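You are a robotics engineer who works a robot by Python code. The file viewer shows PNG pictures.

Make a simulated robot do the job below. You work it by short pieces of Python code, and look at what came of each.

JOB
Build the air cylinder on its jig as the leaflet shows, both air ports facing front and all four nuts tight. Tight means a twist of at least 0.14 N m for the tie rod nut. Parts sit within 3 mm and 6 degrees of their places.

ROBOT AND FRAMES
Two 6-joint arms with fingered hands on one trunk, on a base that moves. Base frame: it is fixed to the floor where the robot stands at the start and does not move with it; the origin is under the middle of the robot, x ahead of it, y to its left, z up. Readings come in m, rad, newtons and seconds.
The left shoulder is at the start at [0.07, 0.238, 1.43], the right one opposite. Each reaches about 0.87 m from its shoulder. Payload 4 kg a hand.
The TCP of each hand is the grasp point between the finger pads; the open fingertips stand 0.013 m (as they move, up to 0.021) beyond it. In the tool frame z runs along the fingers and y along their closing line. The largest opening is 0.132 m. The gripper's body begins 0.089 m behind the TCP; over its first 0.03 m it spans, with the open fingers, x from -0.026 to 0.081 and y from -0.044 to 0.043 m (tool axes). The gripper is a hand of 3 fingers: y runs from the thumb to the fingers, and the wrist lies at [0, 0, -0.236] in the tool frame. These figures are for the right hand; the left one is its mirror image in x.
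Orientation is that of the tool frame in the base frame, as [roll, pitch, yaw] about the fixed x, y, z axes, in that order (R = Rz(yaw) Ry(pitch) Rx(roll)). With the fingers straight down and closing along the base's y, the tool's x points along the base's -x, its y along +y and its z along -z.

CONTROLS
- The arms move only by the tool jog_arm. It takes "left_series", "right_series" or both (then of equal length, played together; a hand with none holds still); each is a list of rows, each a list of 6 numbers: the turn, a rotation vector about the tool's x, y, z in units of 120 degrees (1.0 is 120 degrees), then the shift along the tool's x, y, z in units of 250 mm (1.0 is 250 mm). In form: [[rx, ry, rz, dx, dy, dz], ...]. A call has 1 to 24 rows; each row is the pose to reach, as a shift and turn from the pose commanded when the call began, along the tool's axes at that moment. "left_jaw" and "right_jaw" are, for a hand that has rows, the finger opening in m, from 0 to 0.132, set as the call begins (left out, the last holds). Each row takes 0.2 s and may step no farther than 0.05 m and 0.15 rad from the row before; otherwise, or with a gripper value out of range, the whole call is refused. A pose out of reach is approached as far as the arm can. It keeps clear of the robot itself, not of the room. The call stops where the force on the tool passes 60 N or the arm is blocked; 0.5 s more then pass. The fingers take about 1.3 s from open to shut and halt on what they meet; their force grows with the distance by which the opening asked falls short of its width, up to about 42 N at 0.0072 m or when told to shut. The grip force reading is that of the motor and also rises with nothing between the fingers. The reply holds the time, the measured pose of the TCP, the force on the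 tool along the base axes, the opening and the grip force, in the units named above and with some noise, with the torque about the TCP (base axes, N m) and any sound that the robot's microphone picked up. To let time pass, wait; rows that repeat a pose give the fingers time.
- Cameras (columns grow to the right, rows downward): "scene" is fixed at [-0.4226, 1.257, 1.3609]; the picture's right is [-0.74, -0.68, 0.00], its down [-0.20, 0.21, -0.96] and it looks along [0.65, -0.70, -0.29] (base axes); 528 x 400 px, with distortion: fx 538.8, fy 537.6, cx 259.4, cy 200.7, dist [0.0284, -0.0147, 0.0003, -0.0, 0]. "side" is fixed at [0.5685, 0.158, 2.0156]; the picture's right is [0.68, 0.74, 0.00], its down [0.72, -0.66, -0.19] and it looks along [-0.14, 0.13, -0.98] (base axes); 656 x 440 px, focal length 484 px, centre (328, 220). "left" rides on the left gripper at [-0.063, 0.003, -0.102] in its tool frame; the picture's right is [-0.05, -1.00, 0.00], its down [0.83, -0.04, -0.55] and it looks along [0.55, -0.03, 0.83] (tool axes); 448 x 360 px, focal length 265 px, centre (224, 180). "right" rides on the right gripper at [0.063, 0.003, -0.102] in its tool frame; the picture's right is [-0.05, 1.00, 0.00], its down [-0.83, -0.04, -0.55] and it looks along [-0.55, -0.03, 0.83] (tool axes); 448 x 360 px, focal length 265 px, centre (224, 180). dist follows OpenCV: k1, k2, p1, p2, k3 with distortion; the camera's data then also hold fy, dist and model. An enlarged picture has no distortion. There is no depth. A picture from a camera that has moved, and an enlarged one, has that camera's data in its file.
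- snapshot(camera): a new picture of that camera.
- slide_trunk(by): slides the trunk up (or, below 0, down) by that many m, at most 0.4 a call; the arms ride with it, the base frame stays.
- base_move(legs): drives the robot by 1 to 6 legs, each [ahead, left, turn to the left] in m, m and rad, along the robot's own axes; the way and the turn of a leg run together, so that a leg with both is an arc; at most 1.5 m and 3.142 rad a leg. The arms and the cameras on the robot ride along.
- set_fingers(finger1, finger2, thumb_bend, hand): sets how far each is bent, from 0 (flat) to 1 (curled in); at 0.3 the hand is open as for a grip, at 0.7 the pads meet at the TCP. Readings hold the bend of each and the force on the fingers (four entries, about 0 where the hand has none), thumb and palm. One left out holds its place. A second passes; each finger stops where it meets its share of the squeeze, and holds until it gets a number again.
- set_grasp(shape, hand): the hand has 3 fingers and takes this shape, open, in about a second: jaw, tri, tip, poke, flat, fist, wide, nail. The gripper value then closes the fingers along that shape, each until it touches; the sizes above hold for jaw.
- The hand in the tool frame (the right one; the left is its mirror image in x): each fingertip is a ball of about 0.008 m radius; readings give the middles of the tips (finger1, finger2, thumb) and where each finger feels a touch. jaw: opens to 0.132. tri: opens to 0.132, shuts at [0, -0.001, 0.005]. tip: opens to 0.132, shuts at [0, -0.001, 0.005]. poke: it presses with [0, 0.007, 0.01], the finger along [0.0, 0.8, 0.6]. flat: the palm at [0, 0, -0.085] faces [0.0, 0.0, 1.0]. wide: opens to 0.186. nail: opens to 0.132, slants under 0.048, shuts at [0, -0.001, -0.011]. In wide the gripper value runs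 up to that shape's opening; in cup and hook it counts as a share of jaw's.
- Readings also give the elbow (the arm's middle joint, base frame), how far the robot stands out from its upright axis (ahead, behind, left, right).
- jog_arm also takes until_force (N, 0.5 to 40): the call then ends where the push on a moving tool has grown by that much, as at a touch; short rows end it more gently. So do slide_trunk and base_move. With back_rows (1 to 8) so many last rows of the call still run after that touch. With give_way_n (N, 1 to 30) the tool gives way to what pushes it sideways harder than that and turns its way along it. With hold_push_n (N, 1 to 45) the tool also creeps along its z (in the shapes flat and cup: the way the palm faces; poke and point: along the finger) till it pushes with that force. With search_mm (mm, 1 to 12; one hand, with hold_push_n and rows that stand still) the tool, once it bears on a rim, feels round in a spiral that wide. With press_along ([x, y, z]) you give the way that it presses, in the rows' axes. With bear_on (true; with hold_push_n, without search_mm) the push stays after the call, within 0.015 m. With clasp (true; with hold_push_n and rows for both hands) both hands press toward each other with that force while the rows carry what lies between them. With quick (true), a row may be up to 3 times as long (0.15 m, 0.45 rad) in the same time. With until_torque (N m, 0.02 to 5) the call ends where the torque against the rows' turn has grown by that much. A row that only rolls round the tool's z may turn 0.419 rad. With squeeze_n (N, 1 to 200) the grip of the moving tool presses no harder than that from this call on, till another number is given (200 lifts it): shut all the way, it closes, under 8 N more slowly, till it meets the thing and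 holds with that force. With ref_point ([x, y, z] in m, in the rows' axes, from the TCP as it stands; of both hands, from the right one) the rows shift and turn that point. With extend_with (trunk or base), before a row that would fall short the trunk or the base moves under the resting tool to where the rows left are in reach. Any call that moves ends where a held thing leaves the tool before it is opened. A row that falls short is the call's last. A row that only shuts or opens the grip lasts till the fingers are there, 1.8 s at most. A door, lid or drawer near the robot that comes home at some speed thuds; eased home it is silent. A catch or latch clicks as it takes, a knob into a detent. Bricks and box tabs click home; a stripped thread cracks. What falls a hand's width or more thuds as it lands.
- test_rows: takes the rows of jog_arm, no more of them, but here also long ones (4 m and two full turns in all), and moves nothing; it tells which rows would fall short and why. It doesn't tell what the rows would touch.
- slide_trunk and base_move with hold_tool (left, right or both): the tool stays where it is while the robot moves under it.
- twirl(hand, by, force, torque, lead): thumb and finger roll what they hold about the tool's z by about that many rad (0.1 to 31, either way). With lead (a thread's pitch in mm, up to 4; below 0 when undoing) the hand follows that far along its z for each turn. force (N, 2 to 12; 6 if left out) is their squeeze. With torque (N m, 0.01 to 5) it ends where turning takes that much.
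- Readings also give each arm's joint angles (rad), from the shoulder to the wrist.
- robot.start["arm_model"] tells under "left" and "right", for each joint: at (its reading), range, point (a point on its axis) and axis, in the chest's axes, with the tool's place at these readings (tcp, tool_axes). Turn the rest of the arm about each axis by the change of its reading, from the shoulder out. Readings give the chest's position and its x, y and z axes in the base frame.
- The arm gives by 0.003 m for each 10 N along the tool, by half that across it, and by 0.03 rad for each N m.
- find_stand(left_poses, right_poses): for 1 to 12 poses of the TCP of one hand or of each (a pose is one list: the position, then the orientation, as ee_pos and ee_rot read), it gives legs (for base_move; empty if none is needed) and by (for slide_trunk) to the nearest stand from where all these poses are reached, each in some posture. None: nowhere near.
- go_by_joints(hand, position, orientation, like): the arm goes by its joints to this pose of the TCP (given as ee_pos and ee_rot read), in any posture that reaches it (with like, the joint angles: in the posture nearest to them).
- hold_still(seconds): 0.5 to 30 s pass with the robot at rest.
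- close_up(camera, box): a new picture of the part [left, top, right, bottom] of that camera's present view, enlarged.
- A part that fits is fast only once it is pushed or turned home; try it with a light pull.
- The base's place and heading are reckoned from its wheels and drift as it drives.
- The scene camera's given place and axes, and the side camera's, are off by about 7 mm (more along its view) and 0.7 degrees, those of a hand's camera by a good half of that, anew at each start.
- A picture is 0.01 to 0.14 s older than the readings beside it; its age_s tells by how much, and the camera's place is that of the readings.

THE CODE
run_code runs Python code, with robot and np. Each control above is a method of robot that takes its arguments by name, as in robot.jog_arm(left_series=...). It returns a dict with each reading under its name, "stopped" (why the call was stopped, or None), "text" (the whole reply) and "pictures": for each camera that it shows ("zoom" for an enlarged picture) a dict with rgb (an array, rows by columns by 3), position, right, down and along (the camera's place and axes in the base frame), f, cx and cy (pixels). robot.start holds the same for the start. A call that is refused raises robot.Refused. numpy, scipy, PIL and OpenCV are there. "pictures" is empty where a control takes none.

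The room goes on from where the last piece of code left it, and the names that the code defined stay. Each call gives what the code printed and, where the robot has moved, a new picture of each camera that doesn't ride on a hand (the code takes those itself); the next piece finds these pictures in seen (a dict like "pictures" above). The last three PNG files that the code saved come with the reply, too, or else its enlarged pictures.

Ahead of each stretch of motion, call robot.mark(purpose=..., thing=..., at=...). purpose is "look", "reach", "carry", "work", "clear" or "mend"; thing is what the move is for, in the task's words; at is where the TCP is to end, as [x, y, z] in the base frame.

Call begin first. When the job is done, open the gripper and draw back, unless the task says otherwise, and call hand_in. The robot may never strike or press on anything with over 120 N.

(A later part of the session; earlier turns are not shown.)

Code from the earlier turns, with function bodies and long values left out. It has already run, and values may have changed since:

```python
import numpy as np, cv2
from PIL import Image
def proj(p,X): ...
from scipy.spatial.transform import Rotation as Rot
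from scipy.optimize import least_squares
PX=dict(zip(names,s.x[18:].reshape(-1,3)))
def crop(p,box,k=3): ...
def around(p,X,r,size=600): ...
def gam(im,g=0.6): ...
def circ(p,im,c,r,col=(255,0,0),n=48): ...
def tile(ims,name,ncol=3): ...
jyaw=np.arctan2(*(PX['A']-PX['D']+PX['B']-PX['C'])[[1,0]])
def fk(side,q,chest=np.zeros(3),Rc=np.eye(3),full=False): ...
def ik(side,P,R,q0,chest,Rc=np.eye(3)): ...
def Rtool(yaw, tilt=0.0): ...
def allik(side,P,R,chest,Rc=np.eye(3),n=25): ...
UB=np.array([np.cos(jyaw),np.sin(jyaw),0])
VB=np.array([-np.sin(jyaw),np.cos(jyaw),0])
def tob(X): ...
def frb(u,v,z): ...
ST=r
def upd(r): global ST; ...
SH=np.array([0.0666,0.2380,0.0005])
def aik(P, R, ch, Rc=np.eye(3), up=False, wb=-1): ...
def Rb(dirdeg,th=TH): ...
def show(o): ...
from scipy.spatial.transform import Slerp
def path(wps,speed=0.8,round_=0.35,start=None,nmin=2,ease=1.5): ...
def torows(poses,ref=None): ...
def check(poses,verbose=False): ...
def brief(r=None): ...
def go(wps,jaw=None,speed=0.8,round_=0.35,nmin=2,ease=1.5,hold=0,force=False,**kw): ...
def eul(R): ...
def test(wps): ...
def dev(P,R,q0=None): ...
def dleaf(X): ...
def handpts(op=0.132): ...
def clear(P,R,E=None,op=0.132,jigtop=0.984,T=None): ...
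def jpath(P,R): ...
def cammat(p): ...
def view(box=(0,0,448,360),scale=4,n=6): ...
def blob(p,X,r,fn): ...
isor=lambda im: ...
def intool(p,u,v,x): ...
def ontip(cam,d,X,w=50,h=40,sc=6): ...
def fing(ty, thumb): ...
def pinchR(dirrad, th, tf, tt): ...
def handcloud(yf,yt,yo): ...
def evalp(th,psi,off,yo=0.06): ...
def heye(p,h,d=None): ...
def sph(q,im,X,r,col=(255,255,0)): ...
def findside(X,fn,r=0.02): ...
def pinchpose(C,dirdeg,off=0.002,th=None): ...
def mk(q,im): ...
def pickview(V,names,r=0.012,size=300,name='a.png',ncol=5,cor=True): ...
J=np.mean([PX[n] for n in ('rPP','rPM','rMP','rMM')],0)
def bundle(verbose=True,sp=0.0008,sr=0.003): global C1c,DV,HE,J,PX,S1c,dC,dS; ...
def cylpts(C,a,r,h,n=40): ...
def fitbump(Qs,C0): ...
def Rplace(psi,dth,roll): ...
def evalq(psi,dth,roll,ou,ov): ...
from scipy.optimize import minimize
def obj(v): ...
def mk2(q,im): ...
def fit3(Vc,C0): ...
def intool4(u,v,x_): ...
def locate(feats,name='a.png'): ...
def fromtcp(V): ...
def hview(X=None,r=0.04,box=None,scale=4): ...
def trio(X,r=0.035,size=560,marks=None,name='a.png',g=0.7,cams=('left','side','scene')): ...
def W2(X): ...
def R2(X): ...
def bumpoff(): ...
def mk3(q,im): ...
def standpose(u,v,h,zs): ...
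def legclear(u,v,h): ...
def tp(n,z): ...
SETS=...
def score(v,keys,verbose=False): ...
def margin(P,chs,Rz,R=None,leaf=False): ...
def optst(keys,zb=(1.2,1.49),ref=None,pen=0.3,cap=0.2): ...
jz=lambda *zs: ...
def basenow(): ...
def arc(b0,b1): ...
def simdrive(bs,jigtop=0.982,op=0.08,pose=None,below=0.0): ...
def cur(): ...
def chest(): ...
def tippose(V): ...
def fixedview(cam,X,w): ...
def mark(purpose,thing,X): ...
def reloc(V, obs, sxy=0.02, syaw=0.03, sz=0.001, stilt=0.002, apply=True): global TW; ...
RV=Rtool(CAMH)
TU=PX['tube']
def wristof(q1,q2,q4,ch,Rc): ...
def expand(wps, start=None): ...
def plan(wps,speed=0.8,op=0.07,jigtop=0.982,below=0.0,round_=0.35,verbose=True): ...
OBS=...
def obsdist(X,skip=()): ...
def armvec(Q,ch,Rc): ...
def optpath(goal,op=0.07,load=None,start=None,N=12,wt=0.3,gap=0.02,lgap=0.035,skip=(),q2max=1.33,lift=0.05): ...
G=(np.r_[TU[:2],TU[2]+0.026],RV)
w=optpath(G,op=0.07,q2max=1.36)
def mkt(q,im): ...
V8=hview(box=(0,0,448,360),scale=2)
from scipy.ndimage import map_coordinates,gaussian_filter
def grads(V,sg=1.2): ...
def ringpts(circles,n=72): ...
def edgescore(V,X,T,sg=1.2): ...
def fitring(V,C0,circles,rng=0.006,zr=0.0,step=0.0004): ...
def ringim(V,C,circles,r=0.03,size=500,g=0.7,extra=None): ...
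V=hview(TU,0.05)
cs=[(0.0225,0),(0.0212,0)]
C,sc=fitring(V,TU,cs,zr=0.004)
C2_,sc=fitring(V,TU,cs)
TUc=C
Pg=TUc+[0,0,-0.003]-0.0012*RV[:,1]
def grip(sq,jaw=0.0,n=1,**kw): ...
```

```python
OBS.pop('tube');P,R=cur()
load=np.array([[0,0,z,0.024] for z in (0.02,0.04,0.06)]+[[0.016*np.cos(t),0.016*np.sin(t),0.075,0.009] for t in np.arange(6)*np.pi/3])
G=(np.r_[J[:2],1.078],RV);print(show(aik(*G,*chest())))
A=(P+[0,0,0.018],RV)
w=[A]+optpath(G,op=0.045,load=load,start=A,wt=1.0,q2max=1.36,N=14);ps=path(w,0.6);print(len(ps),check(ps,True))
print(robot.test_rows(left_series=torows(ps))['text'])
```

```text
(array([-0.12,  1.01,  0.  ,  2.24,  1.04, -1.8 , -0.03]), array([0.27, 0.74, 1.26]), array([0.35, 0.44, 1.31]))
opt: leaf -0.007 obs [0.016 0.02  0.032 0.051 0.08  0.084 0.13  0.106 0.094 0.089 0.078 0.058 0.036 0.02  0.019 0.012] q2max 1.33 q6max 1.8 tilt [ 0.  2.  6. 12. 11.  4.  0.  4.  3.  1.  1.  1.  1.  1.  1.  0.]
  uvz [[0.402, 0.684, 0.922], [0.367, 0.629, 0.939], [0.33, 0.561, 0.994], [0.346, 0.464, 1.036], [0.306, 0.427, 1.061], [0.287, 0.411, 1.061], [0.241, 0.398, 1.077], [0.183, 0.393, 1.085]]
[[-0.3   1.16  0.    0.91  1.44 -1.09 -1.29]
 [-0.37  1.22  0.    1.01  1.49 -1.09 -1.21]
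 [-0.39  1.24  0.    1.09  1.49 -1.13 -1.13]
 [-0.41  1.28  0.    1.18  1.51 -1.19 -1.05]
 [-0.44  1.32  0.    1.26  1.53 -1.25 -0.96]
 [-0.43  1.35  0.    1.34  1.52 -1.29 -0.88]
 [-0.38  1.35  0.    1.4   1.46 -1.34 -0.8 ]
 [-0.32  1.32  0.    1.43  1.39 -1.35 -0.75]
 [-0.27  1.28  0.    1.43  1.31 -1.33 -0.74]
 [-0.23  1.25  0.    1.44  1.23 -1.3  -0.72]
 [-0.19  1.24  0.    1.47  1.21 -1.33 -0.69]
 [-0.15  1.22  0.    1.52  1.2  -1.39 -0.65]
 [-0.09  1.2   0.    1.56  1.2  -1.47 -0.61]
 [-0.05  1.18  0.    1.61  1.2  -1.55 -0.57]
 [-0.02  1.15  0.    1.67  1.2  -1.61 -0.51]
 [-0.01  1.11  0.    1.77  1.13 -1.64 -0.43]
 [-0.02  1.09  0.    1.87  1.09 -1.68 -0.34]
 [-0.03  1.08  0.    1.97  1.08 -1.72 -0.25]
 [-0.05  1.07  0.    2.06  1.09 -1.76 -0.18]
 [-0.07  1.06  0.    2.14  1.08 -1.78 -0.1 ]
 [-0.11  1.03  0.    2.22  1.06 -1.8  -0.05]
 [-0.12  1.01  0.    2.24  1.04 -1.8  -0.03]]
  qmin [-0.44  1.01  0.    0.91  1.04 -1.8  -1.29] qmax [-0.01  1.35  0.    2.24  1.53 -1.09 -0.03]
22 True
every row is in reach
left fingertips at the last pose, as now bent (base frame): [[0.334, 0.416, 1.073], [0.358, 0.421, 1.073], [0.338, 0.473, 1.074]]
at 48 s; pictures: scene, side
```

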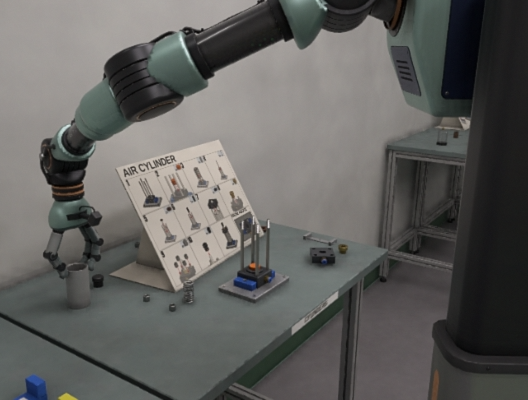

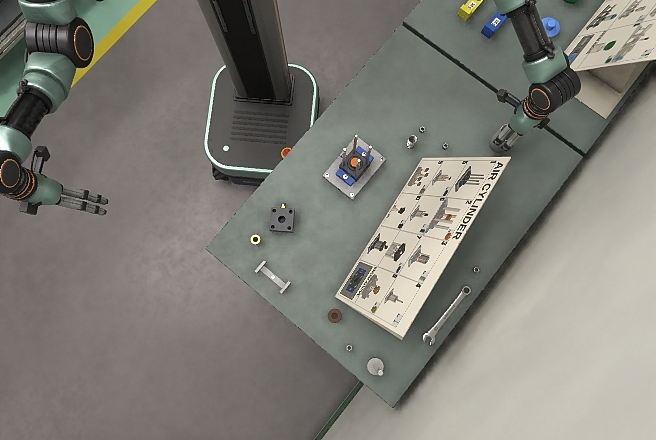

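```python
def optpath(goal,op=0.07,load=None,start=None,N=14,wt=0.3,gap=0.02,lgap=0.035,skip=(),q2max=1.36,via=(),lift=0.03):
    ch,Rc=chest();A=start or cur();qa=aik(*A,ch,Rc)[0];qb=aik(np.array(goal[0]),goal[1],ch,Rc)[0]
    t=np.linspace(0,1,N+2);qs=[qa]+[aik(np.array(v),Rtool(0),ch,Rc)[0] for v in via]+[qb];qs=np.array(qs)[:,[0,1,3]]
    sp=np.r_[0,np.cumsum(np.linalg.norm(np.diff(np.array([A[0],*via,goal[0]]),axis=0),axis=1))];sp/=sp[-1]
    Q0=np.stack([np.interp(t,sp,qs[:,k]) for k in range(3)],1)
    rv=Rot.from_matrix(A[1].T@goal[1]).as_rotvec();R0=Slerp([0,1],Rot.from_matrix([A[1],goal[1]]))(t)
    if abs(rv[2])>1.0:
        Wm=armvec(Q0,ch,Rc)[0]
        if np.abs(np.diff([aik(w_+0.236*m[:,2],m,ch,Rc)[0][6] for w_,m in zip(Wm,R0.as_matrix())])).max()>2:
            R0=Rot.from_matrix(A[1])*Rot.from_rotvec(t[:,None]*rv*(1-2*np.pi/np.linalg.norm(rv)))
    h=handpts(op)
    if load is not None: h=np.r_[h,load]
    ts=np.linspace(0.1,1,8)[None,:,None];fr=np.linspace(0.045,0.055,8)
    def ev(x):
        x=np.r_[np.zeros((1,5)),x.reshape(N,5),np.zeros((1,5))];Q=Q0+x[:,:3]
        R=(Rot.from_rotvec(np.c_[x[:,3:],np.zeros(N+2)])*R0).as_matrix();W,E,F=armvec(Q,ch,Rc);P=W+0.236*R[:,:,2]
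        X=np.concatenate([np.einsum('nij,kj->nki',R,h[:,:3])+P[:,None],W[:,None]+(E-W)[:,None]*ts],1);rad=np.r_[h[:,3],fr]
        dl=(dleaf(X.reshape(-1,3)).reshape(N+2,-1)-rad).min(1);do=(obsdist(X,skip)-rad).min(1)
        return x,Q,R,P,dl,do,np.arccos((F*R[:,:,2]).sum(1))
    _,_,_,_,dl0,do0,q60=ev(np.zeros(5*N));k=np.arange(N+2)
    ramp=lambda e,v,sl:np.minimum(v,np.minimum(e[0]+sl*k,e[-1]+sl*k[::-1]))
    lg=ramp(dl0,lgap,0.008);og=ramp(do0,gap,0.008);q2l=-ramp(-Q0[:,1],-q2max,0.02);q2l=np.maximum(q2max,np.maximum(Q0[0,1]-0.02*k,Q0[-1,1]-0.02*k[::-1]));q6l=np.maximum(1.9,np.maximum(q60[0]-0.02*k,q60[-1]-0.02*k[::-1]))
    def res(x):
        x,Q,R,P,dl,do,q6=ev(x);pz=lambda v:np.maximum(v,0)
        return np.r_[np.diff(P,axis=0).ravel()*3,np.diff(P,2,axis=0).ravel()*15,np.diff(Q,2,axis=0).ravel()*2,np.diff(x[:,3:],2,axis=0).ravel()*3,x[:,3:].ravel()*wt,
          pz(lg-dl)*60,pz(og-do)*60,pz(Q[:,1]-q2l)*10,pz(0.0-Q[:,1])*10,pz(q6-q6l)*15,pz(Q[:,2]-2.42)*10,pz(0.4-Q[:,2])*10,pz(-1.08-Q[:,0])*10,pz(0.35-q6)*5]
    x0=np.zeros((N,5));x0[:,0]=(0 if via else lift*4)*np.sin(np.pi*t[1:-1])
    s=least_squares(res,x0.ravel(),max_nfev=80);x,Q,R,P,dl,do,q6=ev(s.x)
    print('opt: leaf',dl.min().round(3),'obs',do.round(3),'q2max',Q[:,1].max().round(2),'q6max',q6.max().round(2),'tiltmax',np.degrees(np.arccos(np.clip(-R[:,2,2],-1,1))).max().round(0))
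    print('  uvz',np.array([tob(p) for p in P])[::2].round(3).tolist())
    if (lg-dl).max()>0.006 or (og-do).max()>0.005: raise RuntimeError('clearance not met')
    return [(P[i],R[i]) for i in range(1,N+1)]+[(np.array(goal[0],float),goal[1])]
w=[A]+optpath(G,op=0.045,load=load,start=A,wt=1.0,via=[frb(0.27,0.62,0.95),frb(0.24,0.50,1.0),frb(0.23,0.42,1.07)]);ps=path(w,0.6);print(len(ps),check(ps))
print(robot.test_rows(left_series=torows(ps))['text'])
```

```text
Traceback (most recent call last):
  File "code62", line 34, in <module>
    w=[A]+optpath(G,op=0.045,load=load,start=A,wt=1.0,via=[frb(0.27,0.62,0.95),frb(0.24,0.50,1.0),frb(0.23,0.42,1.07)]);ps=path(w,0.6);print(len(ps),check(ps))
          ~~~~~~~^^^^^^^^^^^^^^^^^^^^^^^^^^^^^^^^^^^^^^^^^^^^^^^^^^^^^^^^^^^^^^^^^^^^^^^^^^^^^^^^^^^^^^^^^^^^^^^^^^^^^^
  File "code62", line 4, in optpath
    t=np.linspace(0,1,N+2);qs=[qa]+[aik(np.array(v),Rtool(0),ch,Rc)[0] for v in via]+[qb];qs=np.array(qs)[:,[0,1,3]]
                                    ~~~~~~~~~~~~~~~~~~~~~~~~~~~~~~~^^^
TypeError: 'NoneType' object is not subscriptable
at 48 s; pictures: none, as the robot has not moved
```

```python
mark('carry','tube',np.r_[J[:2],0.945])
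r=upd(robot.slide_trunk(by=0.06));brief();print(r['trunk travel left (down, up)'])
def softq(P,ch,Rc):
    w=Rc.T@(np.array(P)+[0,0,0.236]-ch)-SH;c=np.clip((w@w-0.3218**2-0.3169**2)/(2*0.3218*0.3169),-1,0.98);q4=np.arccos(c)+0.188
    a=0.0307+0.3169*np.sin(q4-0.092);L=0.3204+0.3169*np.cos(q4-0.092);q2=np.arcsin(np.clip(w[1]/L,-0.1,0.98))
    return np.array([np.arctan2(w[0],-w[2])-np.arctan2(a,L*np.cos(q2)),q2,0,q4,0,0,0])
import inspect
_aik=aik
def optpath(goal,op=0.07,load=None,start=None,N=14,wt=0.3,gap=0.02,lgap=0.035,skip=(),q2max=1.36,via=(),lift=0.03):
    ch,Rc=chest();A=start or cur();qa=aik(*A,ch,Rc)[0];qb=aik(np.array(goal[0]),goal[1],ch,Rc)[0]
    t=np.linspace(0,1,N+2);qs=[qa]+[softq(v,ch,Rc) for v in via]+[qb];qs=np.array(qs)[:,[0,1,3]]
    sp=np.r_[0,np.cumsum(np.linalg.norm(np.diff(np.array([A[0],*via,goal[0]]),axis=0),axis=1))];sp/=sp[-1]
    Q0=np.stack([np.interp(t,sp,qs[:,k]) for k in range(3)],1)
    rv=Rot.from_matrix(A[1].T@goal[1]).as_rotvec();R0=Slerp([0,1],Rot.from_matrix([A[1],goal[1]]))(t)
    if abs(rv[2])>1.0:
        Wm=armvec(Q0,ch,Rc)[0]
        if np.abs(np.diff([aik(w_+0.236*m[:,2],m,ch,Rc)[0][6] for w_,m in zip(Wm,R0.as_matrix())])).max()>2:
            R0=Rot.from_matrix(A[1])*Rot.from_rotvec(t[:,None]*rv*(1-2*np.pi/np.linalg.norm(rv)))
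    h=handpts(op)
    if load is not None: h=np.r_[h,load]
    ts=np.linspace(0.1,1,8)[None,:,None];fr=np.linspace(0.045,0.055,8)
    def ev(x):
        x=np.r_[np.zeros((1,5)),x.reshape(N,5),np.zeros((1,5))];Q=Q0+x[:,:3]
        R=(Rot.from_rotvec(np.c_[x[:,3:],np.zeros(N+2)])*R0).as_matrix();W,E,F=armvec(Q,ch,Rc);P=W+0.236*R[:,:,2]
        X=np.concatenate([np.einsum('nij,kj->nki',R,h[:,:3])+P[:,None],W[:,None]+(E-W)[:,None]*ts],1);rad=np.r_[h[:,3],fr]
        dl=(dleaf(X.reshape(-1,3)).reshape(N+2,-1)-rad).min(1);do=(obsdist(X,skip)-rad).min(1)
        return x,Q,R,P,dl,do,np.arccos((F*R[:,:,2]).sum(1))
    _,_,_,_,dl0,do0,q60=ev(np.zeros(5*N));k=np.arange(N+2)
    ramp=lambda e,v,sl:np.minimum(v,np.minimum(e[0]+sl*k,e[-1]+sl*k[::-1]))
    lg=ramp(dl0,lgap,0.008);og=ramp(do0,gap,0.008);q2l=np.maximum(q2max,np.maximum(Q0[0,1]-0.02*k,Q0[-1,1]-0.02*k[::-1]));q6l=np.maximum(1.9,np.maximum(q60[0]-0.02*k,q60[-1]-0.02*k[::-1]))
    def res(x):
        x,Q,R,P,dl,do,q6=ev(x);pz=lambda v:np.maximum(v,0)
        return np.r_[np.diff(P,axis=0).ravel()*3,np.diff(P,2,axis=0).ravel()*15,np.diff(Q,2,axis=0).ravel()*2,np.diff(x[:,3:],2,axis=0).ravel()*3,x[:,3:].ravel()*wt,
          pz(lg-dl)*60,pz(og-do)*60,pz(Q[:,1]-q2l)*10,pz(0.0-Q[:,1])*10,pz(q6-q6l)*15,pz(Q[:,2]-2.42)*10,pz(0.4-Q[:,2])*10,pz(-1.08-Q[:,0])*10,pz(0.35-q6)*5]
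    x0=np.zeros((N,5));x0[:,0]=(0 if len(via) else lift*4)*np.sin(np.pi*t[1:-1])
    s=least_squares(res,x0.ravel(),max_nfev=80);x,Q,R,P,dl,do,q6=ev(s.x)
    print('opt: leaf',dl.min().round(3),'obs',do.round(3),'q2max',Q[:,1].max().round(2),'q6max',q6.max().round(2),'tiltmax',np.degrees(np.arccos(np.clip(-R[:,2,2],-1,1))).max().round(0))
    print('  uvz',np.array([tob(p) for p in P])[::2].round(3).tolist())
    if (lg-dl).max()>0.006 or (og-do).max()>0.005: raise RuntimeError('clearance not met')
    return [(P[i],R[i]) for i in range(1,N+1)]+[(np.array(goal[0],float),goal[1])]
print(show(aik(*G,*chest())))
w=optpath(G,op=0.045,load=load,wt=1.0,via=[frb(0.28,0.60,0.97),frb(0.24,0.50,1.03),frb(0.22,0.43,1.08)]);ps=path(w,0.6);print(len(ps),check(ps))
print(robot.test_rows(left_series=torows(ps))['text'])
```

```text
t 49.2 stop None pos [0.5473, 0.7687, 0.9633] rot [3.14, 0.002, 0.148] F [-0.1, 0.0, -1.3] T [0.0, 0.03, 0.02] open 0.0392 grip 9.1
   ff [4.5, 3.6, 0.0, 0.0, 8.1, 0.0] tips [[-0.0118, 0.0279, 0.0048], [0.0119, 0.0261, 0.0047], [-0.0006, -0.0276, 0.0041]] q [-0.286, 1.148, 0.0, 0.892, 1.428, -1.084, -1.304] chest [-0.1607, 0.4576, 1.4869]
[-0.934, 0.006]
(array([-0.18,  0.81,  0.  ,  2.15,  0.81, -1.8 , -0.18]), array([0.23, 0.73, 1.26]), array([0.35, 0.44, 1.31]))
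opt: leaf 0.035 obs [0.057 0.056 0.056 0.052 0.051 0.051 0.043 0.053 0.07  0.063 0.042 0.026 0.02  0.021 0.02  0.012] q2max 1.36 q6max 1.8 tiltmax 5.0
  uvz [[0.403, 0.684, 0.963], [0.356, 0.645, 0.962], [0.309, 0.603, 0.969], [0.27, 0.554, 0.988], [0.244, 0.504, 1.019], [0.224, 0.462, 1.055], [0.201, 0.431, 1.082], [0.17, 0.406, 1.086]]
17 True
every row is in reach
left fingertips at the last pose, as now bent (base frame): [[0.334, 0.416, 1.073], [0.358, 0.421, 1.073], [0.338, 0.473, 1.074]]
at 49 s; pictures: scene, side
```

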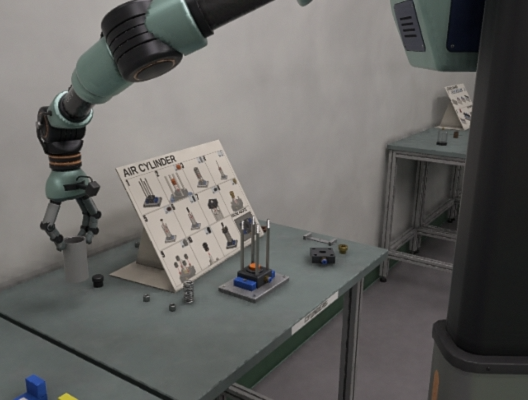

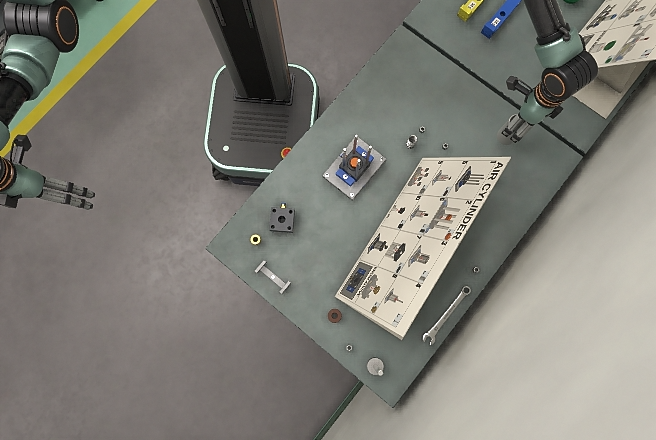

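```python
r=go(w,speed=0.6,hold=2);P,R=cur();print(P-G[0])
V9=hview(box=(0,0,448,360),scale=3);Image.fromarray(gam(V9['rgb'],0.8)).save('b.png')
def mkr(q,im):
    for n in ('rPP','rPM','rMP','rMM'): circ(q,im,PX[n],0.003,(255,0,0),12)
Q=trio(J+[0,0,0.045],r=0.08,size=800,marks=mkr,cams=('side','scene'))
```

```text
t 53.8 stop None pos [0.3429, 0.4445, 1.0771] rot [-3.133, -0.002, 0.146] F [0.0, 0.2, -1.7] T [-0.01, 0.02, -0.02] open 0.0392 grip 8.9
   ff [4.6, 3.8, 0.0, 0.0, 7.9, 0.0] tips [[-0.0118, 0.0279, 0.0048], [0.0119, 0.0261, 0.0047], [-0.0006, -0.0276, 0.0041]] q [-0.185, 0.805, 0.0, 2.155, 0.808, -1.799, -0.18] chest [-0.1615, 0.4563, 1.4872]
   >> left joints allow a turn about the tool's z of: [2.793, -3.142]
[ 0.00074678 -0.00138323 -0.0009    ]
at 54 s; pictures: scene, side, b.png, a.png
```

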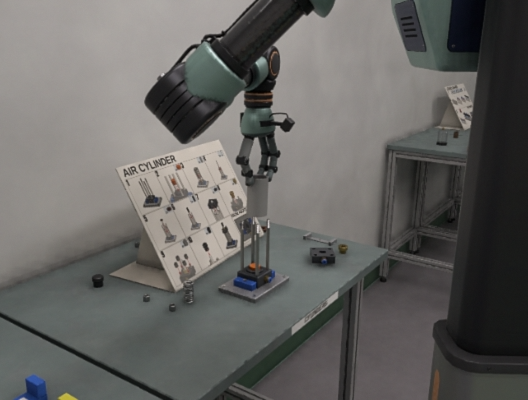

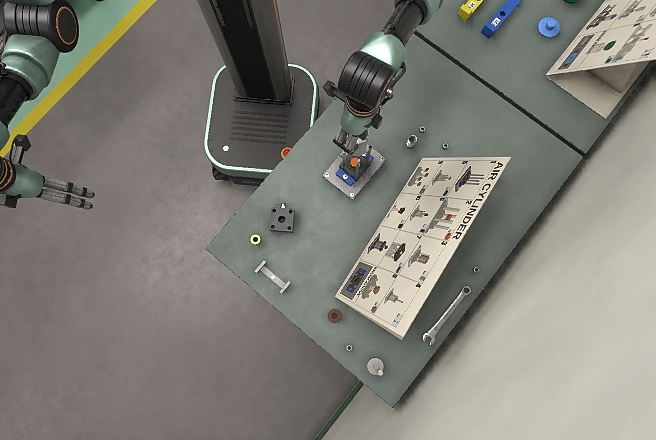

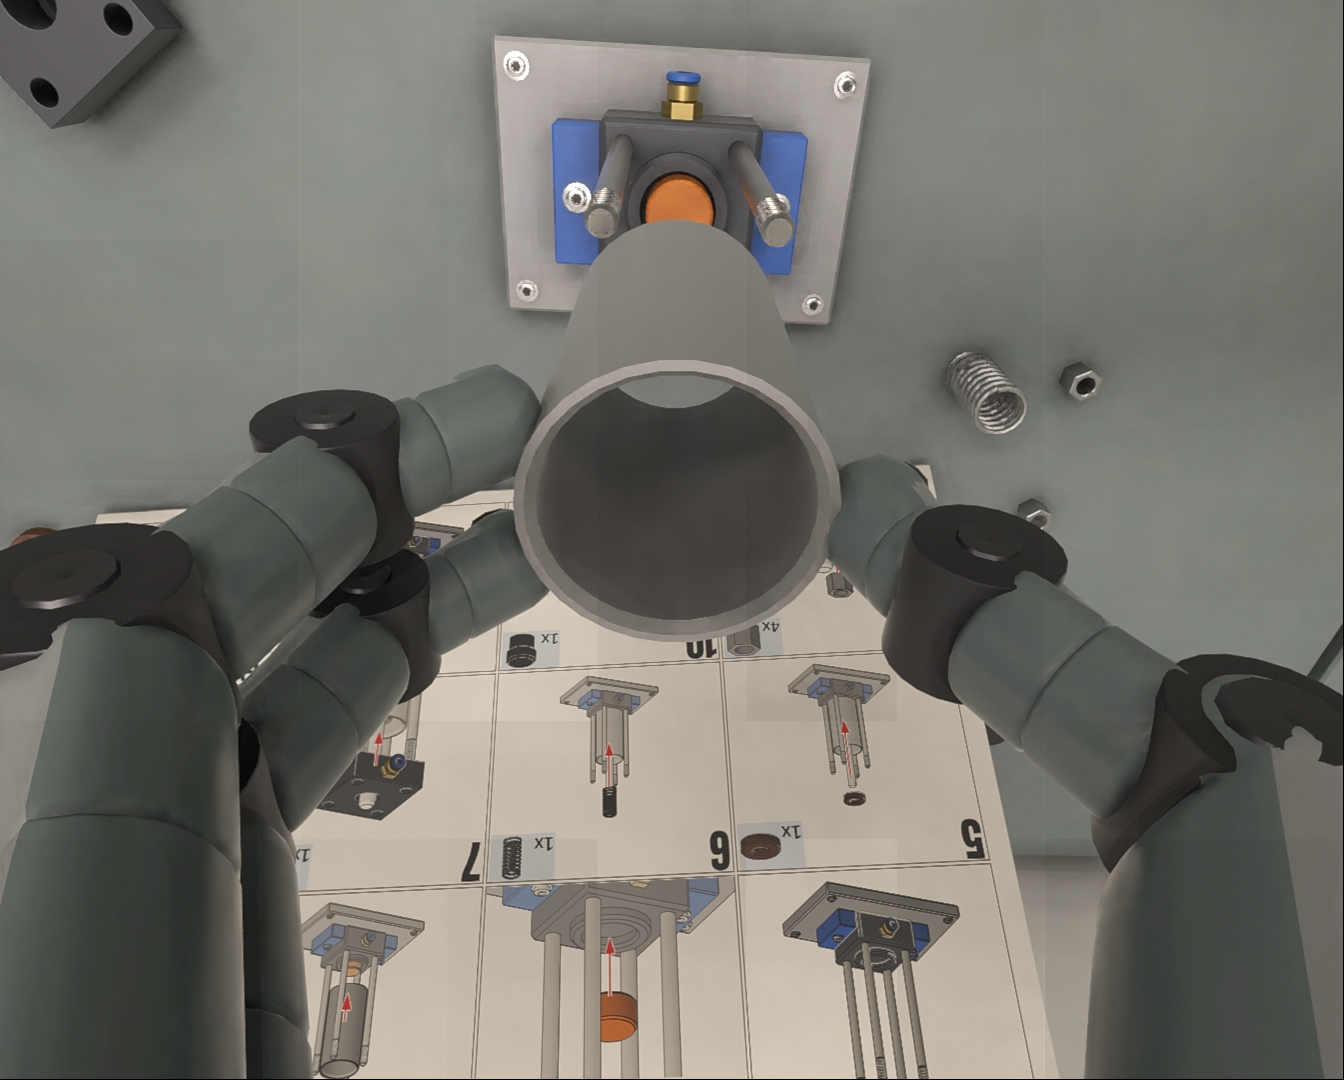

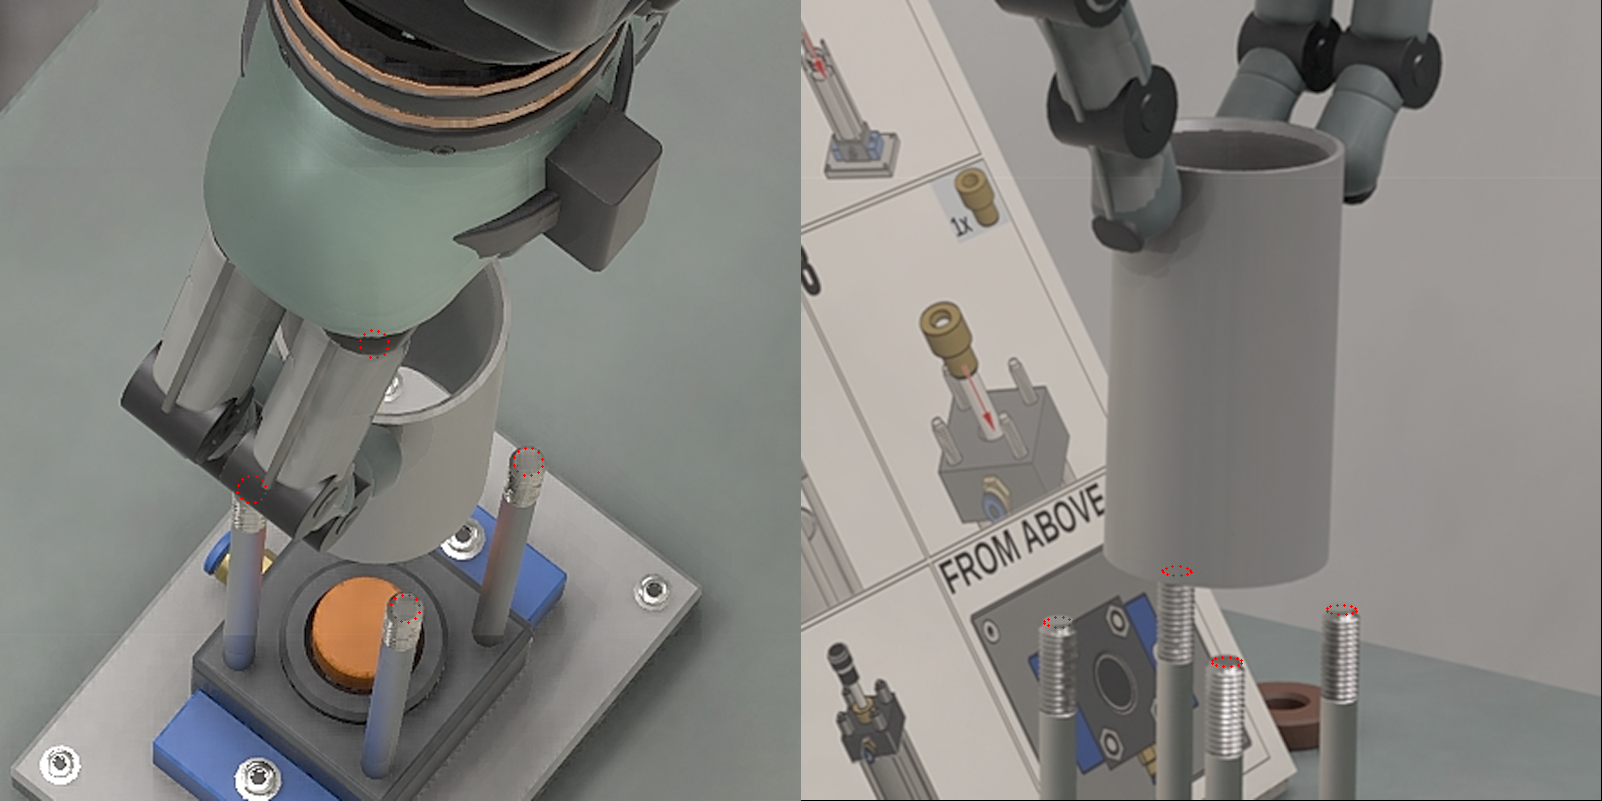

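```python
V9c=reloc(V9,[('C',516,66),('D',846,85),('B',527,291),('A',813,305),('F',577,197),('rMM',600,222),('rMP',776,232),('nut1',1084,385),('spring',1001,411)],sz=0.003,stilt=0.003)
P,R=cur();cs=[(0.0225,0),(0.0212,0)]
Ct,sc=fitring(V9c,P+[0,0,0.002],cs,rng=0.004,zr=0.004);print('top',(Ct-J).round(4),sc,R.T@(Ct-P))
a0=jyaw+np.pi
cb=[(0.0225,0,(a0-1.0,a0+1.0)),(0.020,0.002,(jyaw-0.6,jyaw+0.6))]
Cb,sc=fitring(V9c,Ct-[0,0,0.085],cb,rng=0.004);print('bottom',(Cb-J).round(4),sc)
def mkk(q,im): circ(q,im,Ct,0.0225,(0,255,0));circ(q,im,Cb,0.0225,(0,255,255))
ims=[ringim(V9c,Ct,cs,0.04,600),ringim(V9c,Cb,cb,0.05,600)]
for cam in ('side','scene'):
    p=fixedview(cam,(Ct+Cb)/2,35);q=around(p,(Ct+Cb)/2,0.06,600);im=gam(q['rgb'],0.7).copy();mkk(q,im);ims.append(im)
tile(ims,'a.png',2)
```

```text
reloc [-0.0028, -0.0009, -0.0003, -0.0011, -0.0013, -0.0008] sd [0.0004, 0.0003, 0.0007, 0.0017, 0.0017, 0.002] res [[-0.2, 0.3], [1.2, -0.2], [-0.3, -0.2], [-0.4, 0.0], [-0.2, 1.4], [-0.4, 0.3], [0.8, -0.8], [0.3, 0.1], [-1.4, -0.6]]
top [-0.004  -0.0039  0.0995] 0.7104770441099725 [-0.002201    0.00130658 -0.0034599 ]
bottom [-0.0023 -0.0028  0.0145] 0.8419075804942352
at 54 s; pictures: a.png
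```

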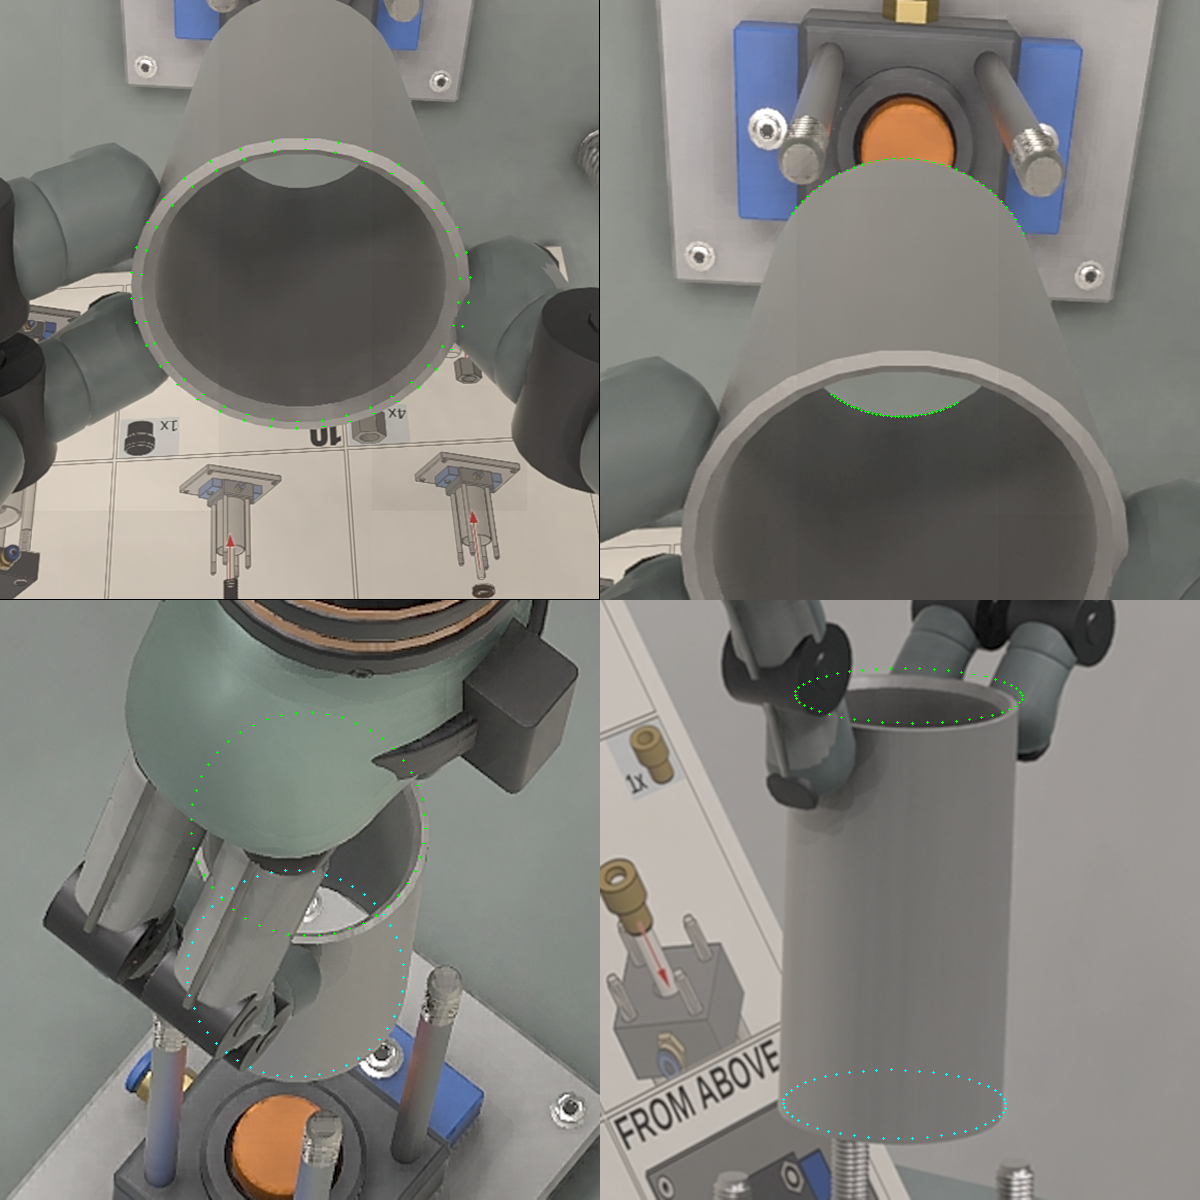

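```python
def rot_to(a,b):
    a=a/np.linalg.norm(a);b=b/np.linalg.norm(b);c=np.cross(a,b);s_=np.linalg.norm(c)
    return Rot.from_rotvec(c/s_*np.arcsin(s_) if s_>1e-9 else c).as_matrix()
adjv=np.array([0.0005,0.0005,-0.001]);Ct2=Ct+adjv+[0.0002,0.0002,0];Cb2=Cb+adjv
P,R=cur();cbt=R.T@(Cb2-P);ax=R.T@(Cb2-Ct2)
Rn=RV@Rot.from_rotvec([0,0,np.radians(3.0)]).as_matrix();Rn=rot_to(Rn@ax,np.array([0,0,-0.085])+0.0018*VB)@Rn
at=lambda z:(np.r_[J[:2],z]-Rn@cbt,Rn)
print(at(0.99)[0]-P, check(path([at(0.99),at(0.86)],0.2)))
r=go([at(0.987),at(0.91)],speed=0.3,round_=0.1,hold=2)
P,R=cur();print(P-at(0.91)[0])
Q=trio(J+[0,0,-0.04],r=0.07,size=700,cams=('left','scene'))
```

```text
[ 0.00356253  0.00135902 -0.00456314] True
t 56.4 stop None pos [0.3446, 0.4477, 0.9922] rot [-3.128, 0.013, 0.088] F [0.0, 0.8, -0.9] T [0.02, 0.01, -0.01] open 0.0392 grip 8.9
   ff [4.5, 3.8, 0.0, 0.1, 8.2, 0.1] tips [[-0.0118, 0.0279, 0.0048], [0.0119, 0.0261, 0.0047], [-0.0006, -0.0276, 0.0041]] q [-0.211, 0.592, 0.0, 1.95, 0.586, -1.695, -0.447] chest [-0.1616, 0.4564, 1.4872]
   >> left joints allow a turn about the tool's z of: [2.443, -3.316]
[-0.00184954  0.00183404 -0.00033686]
at 56 s; pictures: scene, side, a.png
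```

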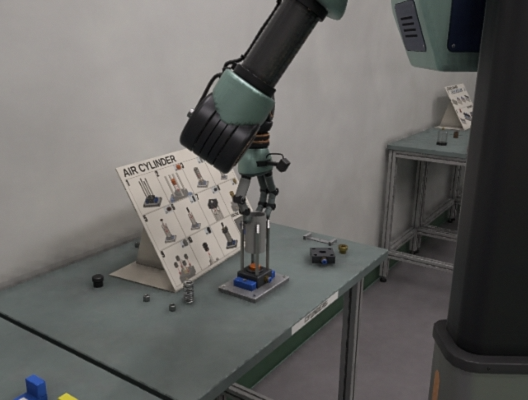

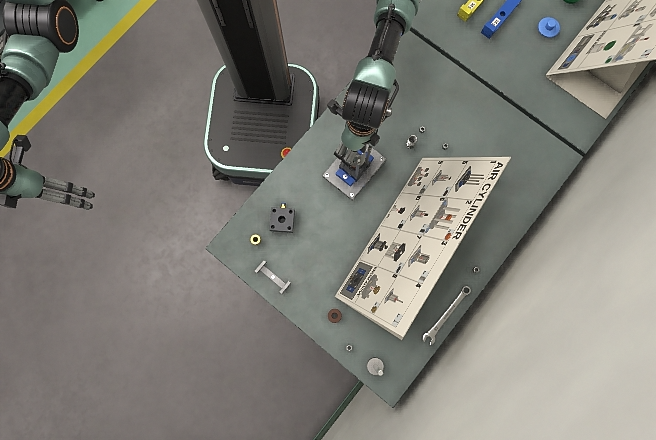

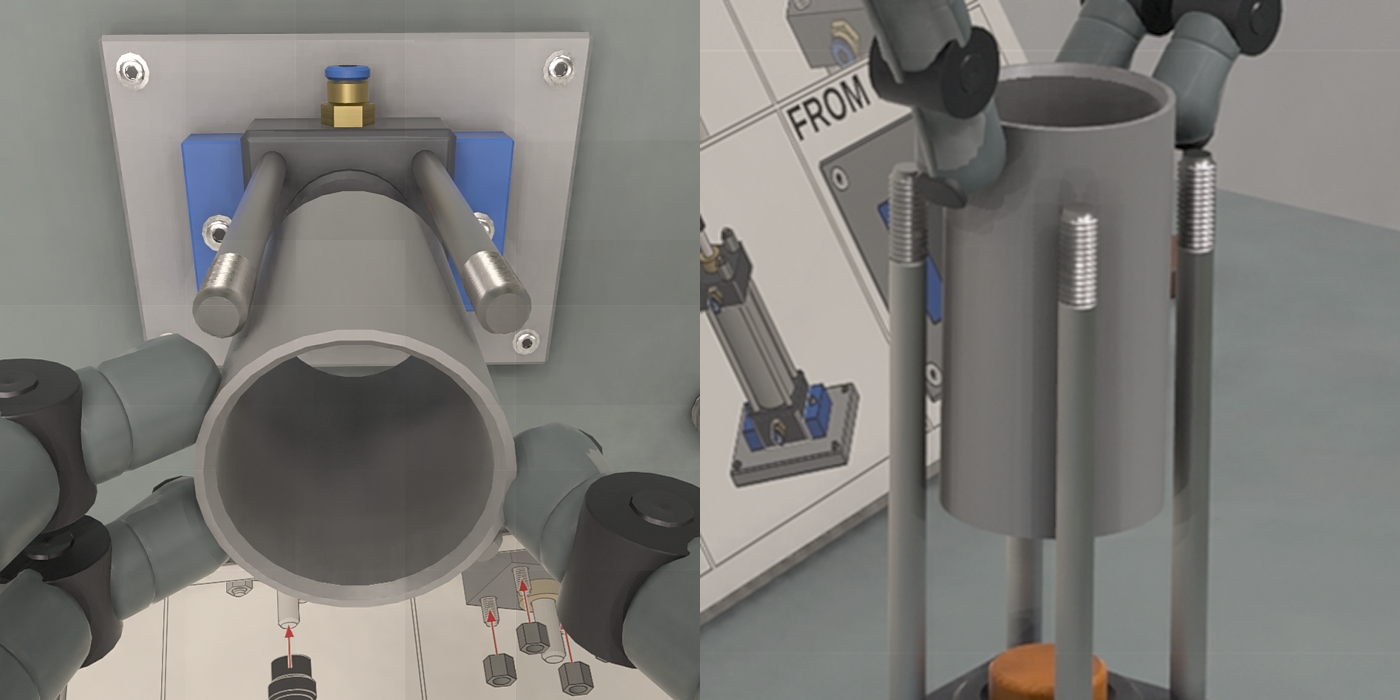

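```python
Vc=reloc(Q[0],[('C',132,71),('D',561,68),('A',526,343),('rMM',220,316),('rMP',507,314)],sxy=0.003,syaw=0.004,sz=0.002,stilt=0.003)
P,R=cur()
Ct,sc=fitring(Vc,P+[0,0,0.002],cs,rng=0.004,zr=0.004);o=Ct-J;print('top',np.round([o@UB,o@VB,o[2]],4),sc,R.T@(Ct-P))
Cb,sc=fitring(Vc,Ct-[0,0,0.085],cb,rng=0.004);o=Cb-J;print('bottom',np.round([o@UB,o@VB,o[2]],4),sc)
for t in ST['left_fingertips']: o=P+R@np.array(t)-J;print(np.round([o@UB,o@VB,o[2]],4))
ims=[ringim(Vc,Cb,cb,0.06,600)]
p=fixedview('scene',(Ct+Cb)/2,35);q=around(p,(Ct+Cb)/2,0.06,600);im=gam(q['rgb'],0.7).copy();mkk(q,im);mkr(q,im);ims.append(im);tile(ims,'a.png')
```

```text
reloc [0.001, -0.0012, -0.0001, 0.0028, 0.0012, 0.0031] sd [0.0002, 0.0002, 0.0006, 0.0016, 0.0017, 0.0025] res [[0.5, 0.6], [1.1, -0.2], [0.1, -0.7], [-0.3, 0.7], [-0.5, -0.5]]
top [-0.0013 -0.0016  0.0144] 0.6591869787448764 [-0.00191797  0.00126693 -0.00322355]
bottom [-0.001  -0.0001 -0.0706] 0.9036216057305546
[-0.0126 -0.0275  0.0062]
[ 0.0111 -0.027   0.006 ]
[0.0015 0.0273 0.0075]
at 56 s; pictures: a.png
```

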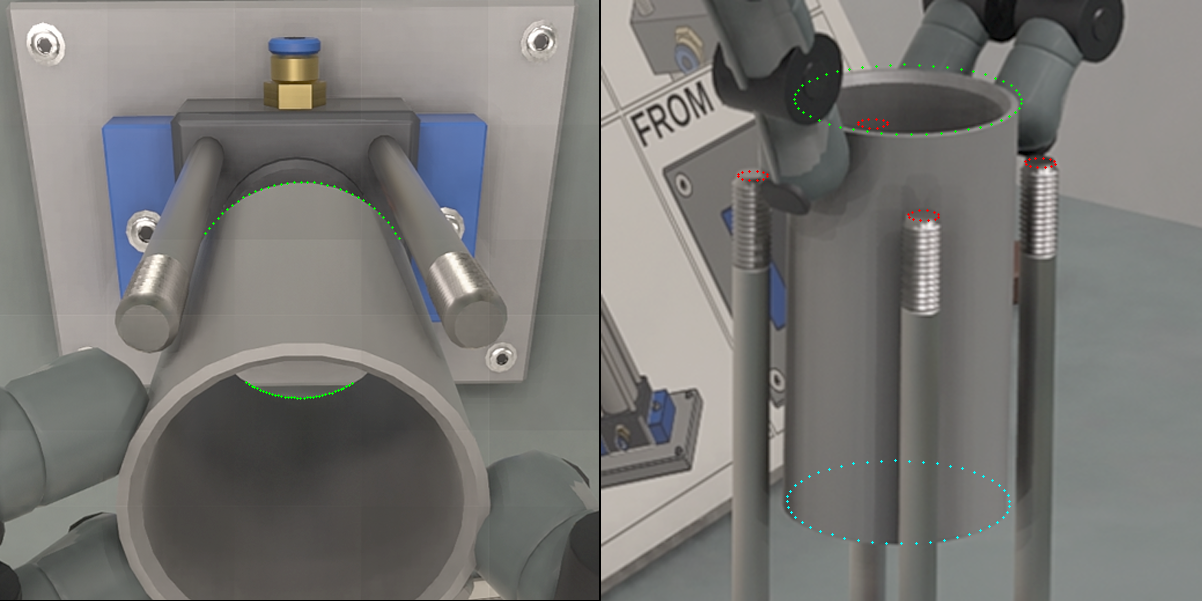

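```python
P,R=cur();P0=P+0.0007*UB-0.0010*VB
r=go([(P0+[0,0,-0.003],R),(P0+[0,0,-0.052],R)],speed=0.09,round_=0,ease=0,until_force=6)
print(cur()[0]-P)
Q=trio(J+[0,0,-0.075],r=0.07,size=700,cams=('left','scene'))
```

```text
t 59.8 stop stopped in row 13 (left hand): the force on the tool changed by as much as was asked; the commanded pose now lies on the row's line, as far along as the tool got pos [0.3469, 0.4465, 0.9433] rot [-3.126, 0.015, 0.088] F [-1.0, 0.8, 0.3] T [0.07, 0.0, -0.02] open 0.0391 grip 8.5
   ff [5.0, 3.9, 0.0, 0.1, 9.4, 0.0] tips [[-0.0118, 0.0279, 0.0048], [0.0119, 0.0261, 0.0047], [-0.0006, -0.0276, 0.0041]] q [-0.199, 0.489, 0.0, 1.808, 0.483, -1.602, -0.546] chest [-0.1614, 0.4563, 1.4872]
   >> left joints allow a turn about the tool's z of: [2.443, -3.491] | stopped in row 13 (left hand): the force on the tool changed by as much as was asked; the commanded pose now lies on the row's line, as far along as the tool got
[ 0.0022988  -0.00120229 -0.0489    ]
at 60 s; pictures: scene, side, a.png
```

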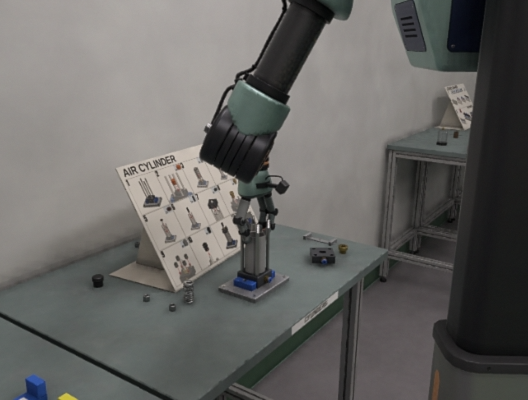

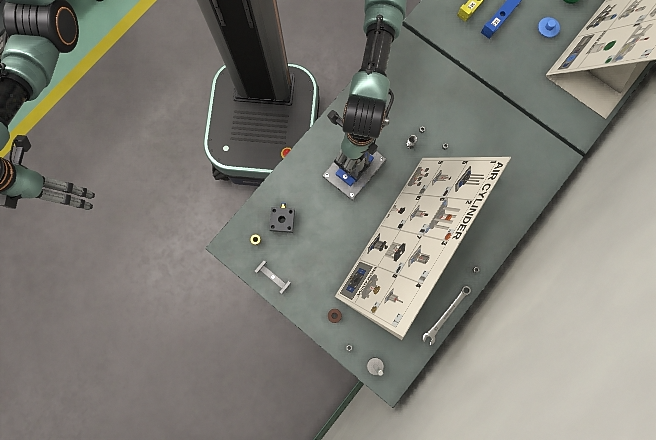

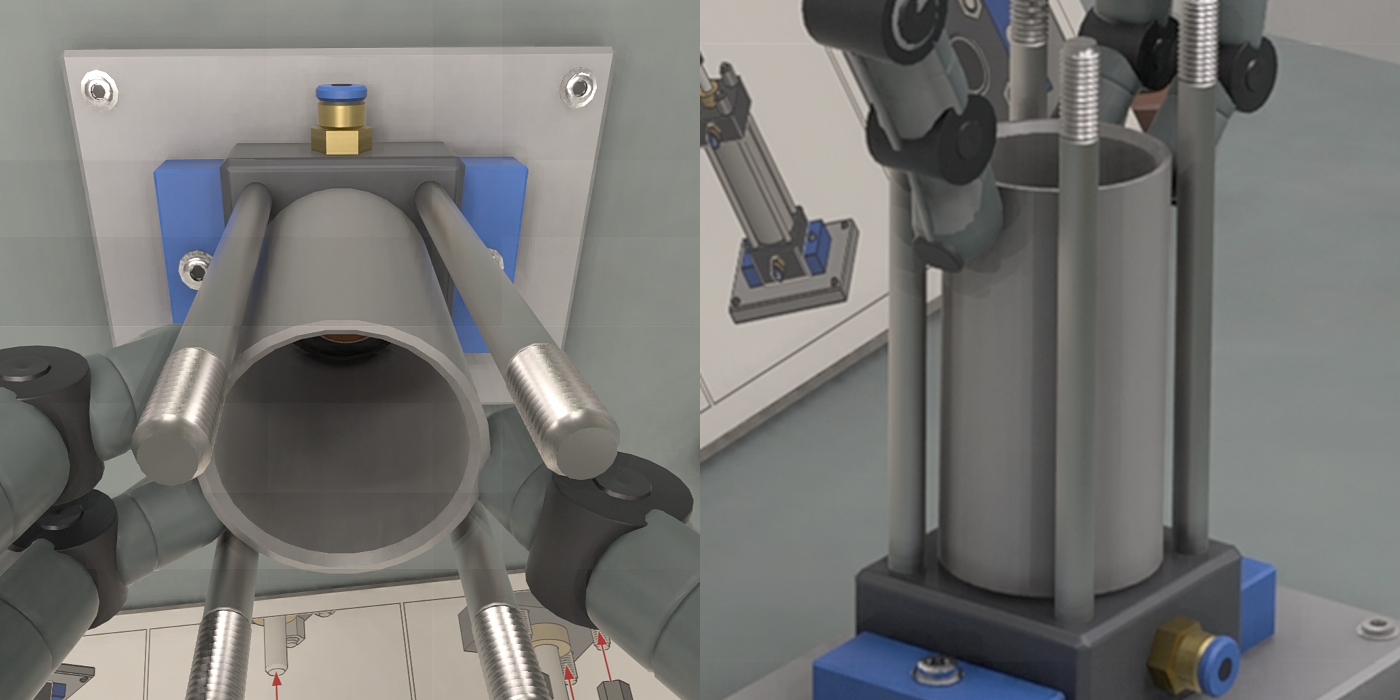

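```python
P,R=cur();mark('clear','tube',P+[0,0,0.075])
r=grip(9,jaw=0.058)
r=go([(P+[0,0,0.075],RV)],speed=0.4)
Q=trio(J+[0,0,-0.075],r=0.07,size=700,cams=('left','scene'))
Q2LO=0.0
def margin(P,chs,Rz,R=None,leaf=False):
    W=P+[0,0,0.236];w=Rz.T@(W-chs)-SH;r=np.linalg.norm(w)
    c=(r*r-0.3218**2-0.3169**2)/(2*0.3218*0.3169)
    if abs(c)>=1: return (0.636-r)*12 if c>0 else -2
    q4=np.arccos(c)+0.188;a=0.0307+0.3169*np.sin(q4-0.092);L=0.3204+0.3169*np.cos(q4-0.092)
    s2=w[1]/L;m=min((0.636-r)*12,2.5-q4,s2+0.2,(0.995-s2)*4)
    if abs(s2)>=1: return m
    c2=np.sqrt(1-s2*s2);q1=np.arctan2(w[0],-w[2])-np.arctan2(a,L*c2);c1,s1=np.cos(q1),np.sin(q1)
    rot=lambda x,l:np.array([x*c1+l*c2*s1,l*s2,x*s1-l*c2*c1])
    fa=rot(np.sin(q4),np.cos(q4));m=min(m,2.0-np.arccos(-fa[2]),q1+1.15)
    if leaf:
        E=chs+Rz@(SH+rot(0.0307,0.3204));ts=np.linspace(0,1,14)[:,None];m=min(m,10*((dleaf(W+(E-W)*ts)-np.linspace(0.045,0.055,14)).min()))
    return m
def score(v,keys,verbose=False):
    chs,Rz=standpose(*v);ms={k:min(margin(P,chs,Rz,leaf=k in('nut4','cap','piston','nut3','washer')) for P in SETS[k]) for k in keys}
    ms['legs']=legclear(*v[:3])*3
    if verbose: print(np.round(v,3),'deg',np.degrees(v[2]).round(1),'S',tob(chs+Rz@SH)[:2].round(3),{k:round(float(m),2) for k,m in ms.items()})
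    return min(ms.values())
SETS.update(jigW=jz(0.985,1.025),washer=[tp('washer',0.832),tp('washer',0.87)],nut3=[tp('nut3',0.835),tp('nut3',0.87)])
zb=(1.486,1.488);ref=np.r_[basenow(),1.487]
vP=optst(['piston'],zb,ref,cap=0.18)
for keys in (['jigP'],['jigP','jigW','washer'],['jigW','washer'],['jigS','washer','spring','head'],['jigS','spring','head','bush'],['jigN','nut3'],['jigN','bush','nut1','nut2']): optst(keys,zb)
```

```text
t 61.0 stop None pos [0.3465, 0.4456, 0.9427] rot [-3.128, 0.013, 0.09] F [-0.1, -0.2, 0.1] T [-0.02, -0.01, 0.02] open 0.0571 grip 0.0
   ff [0.0, 0.0, 0.0, 0.0, 0.1, 0.0] tips [[-0.0111, 0.0374, 0.0042], [0.0117, 0.0363, 0.0051], [0.0002, -0.0379, 0.0034]] q [-0.199, 0.487, 0.0, 1.806, 0.482, -1.599, -0.546] chest [-0.162, 0.4563, 1.4872]
   >> left joints allow a turn about the tool's z of: [2.443, -3.491]
t 62.5 stop None pos [0.3471, 0.4464, 1.0194] rot [-3.141, 0.002, 0.14] F [0.0, 0.0, -0.6] T [0.01, 0.02, 0.05] open 0.0574 grip 0.1
   ff [0.0, 0.0, 0.0, 0.1, 0.1, 0.1] tips [[-0.0111, 0.0374, 0.0042], [0.0117, 0.0363, 0.0051], [0.0002, -0.0379, 0.0034]] q [-0.218, 0.668, 0.0, 2.025, 0.658, -1.712, -0.33] chest [-0.1617, 0.4567, 1.4872]
   >> left joints allow a turn about the tool's z of: [2.618, -3.316]
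[-0.176  0.368 -1.221  1.486] deg -70.0 S [0.073 0.385] {'piston': 0.16, 'legs': 0.16}
[-0.474 -0.074 -0.367  1.488] deg -21.0 S [-0.323  0.125] {'jigP': 0.4, 'legs': 0.57}
[-0.094 -0.3    0.245  1.486] deg 14.0 S [-0.085 -0.05 ] {'jigP': 0.23, 'jigW': 0.53, 'washer': 0.23, 'legs': 0.23}
[-0.203  0.261 -0.711  1.488] deg -40.7 S [0.006 0.398] {'jigW': 0.05, 'washer': 0.05, 'legs': 0.05}
[-0.185 -0.045 -0.014  1.486] deg -0.8 S [-0.112  0.194] {'jigS': 0.01, 'washer': 0.0, 'spring': 0.2, 'head': 0.13, 'legs': 0.0}
[-0.462  0.306 -0.796  1.486] deg -45.6 S [-0.242  0.424] {'jigS': 0.2, 'spring': 0.2, 'head': 0.33, 'bush': 0.2, 'legs': 0.67}
[-0.042 -0.3    0.233  1.486] deg 13.4 S [-0.03 -0.05] {'jigN': 0.16, 'nut3': 0.16, 'legs': 0.16}
[-0.392  0.427 -1.013  1.488] deg -58.0 S [-0.152  0.495] {'jigN': 0.18, 'bush': 0.18, 'nut1': 0.51, 'nut2': 0.18, 'legs': 0.7}
at 63 s; pictures: scene, side, a.png
```

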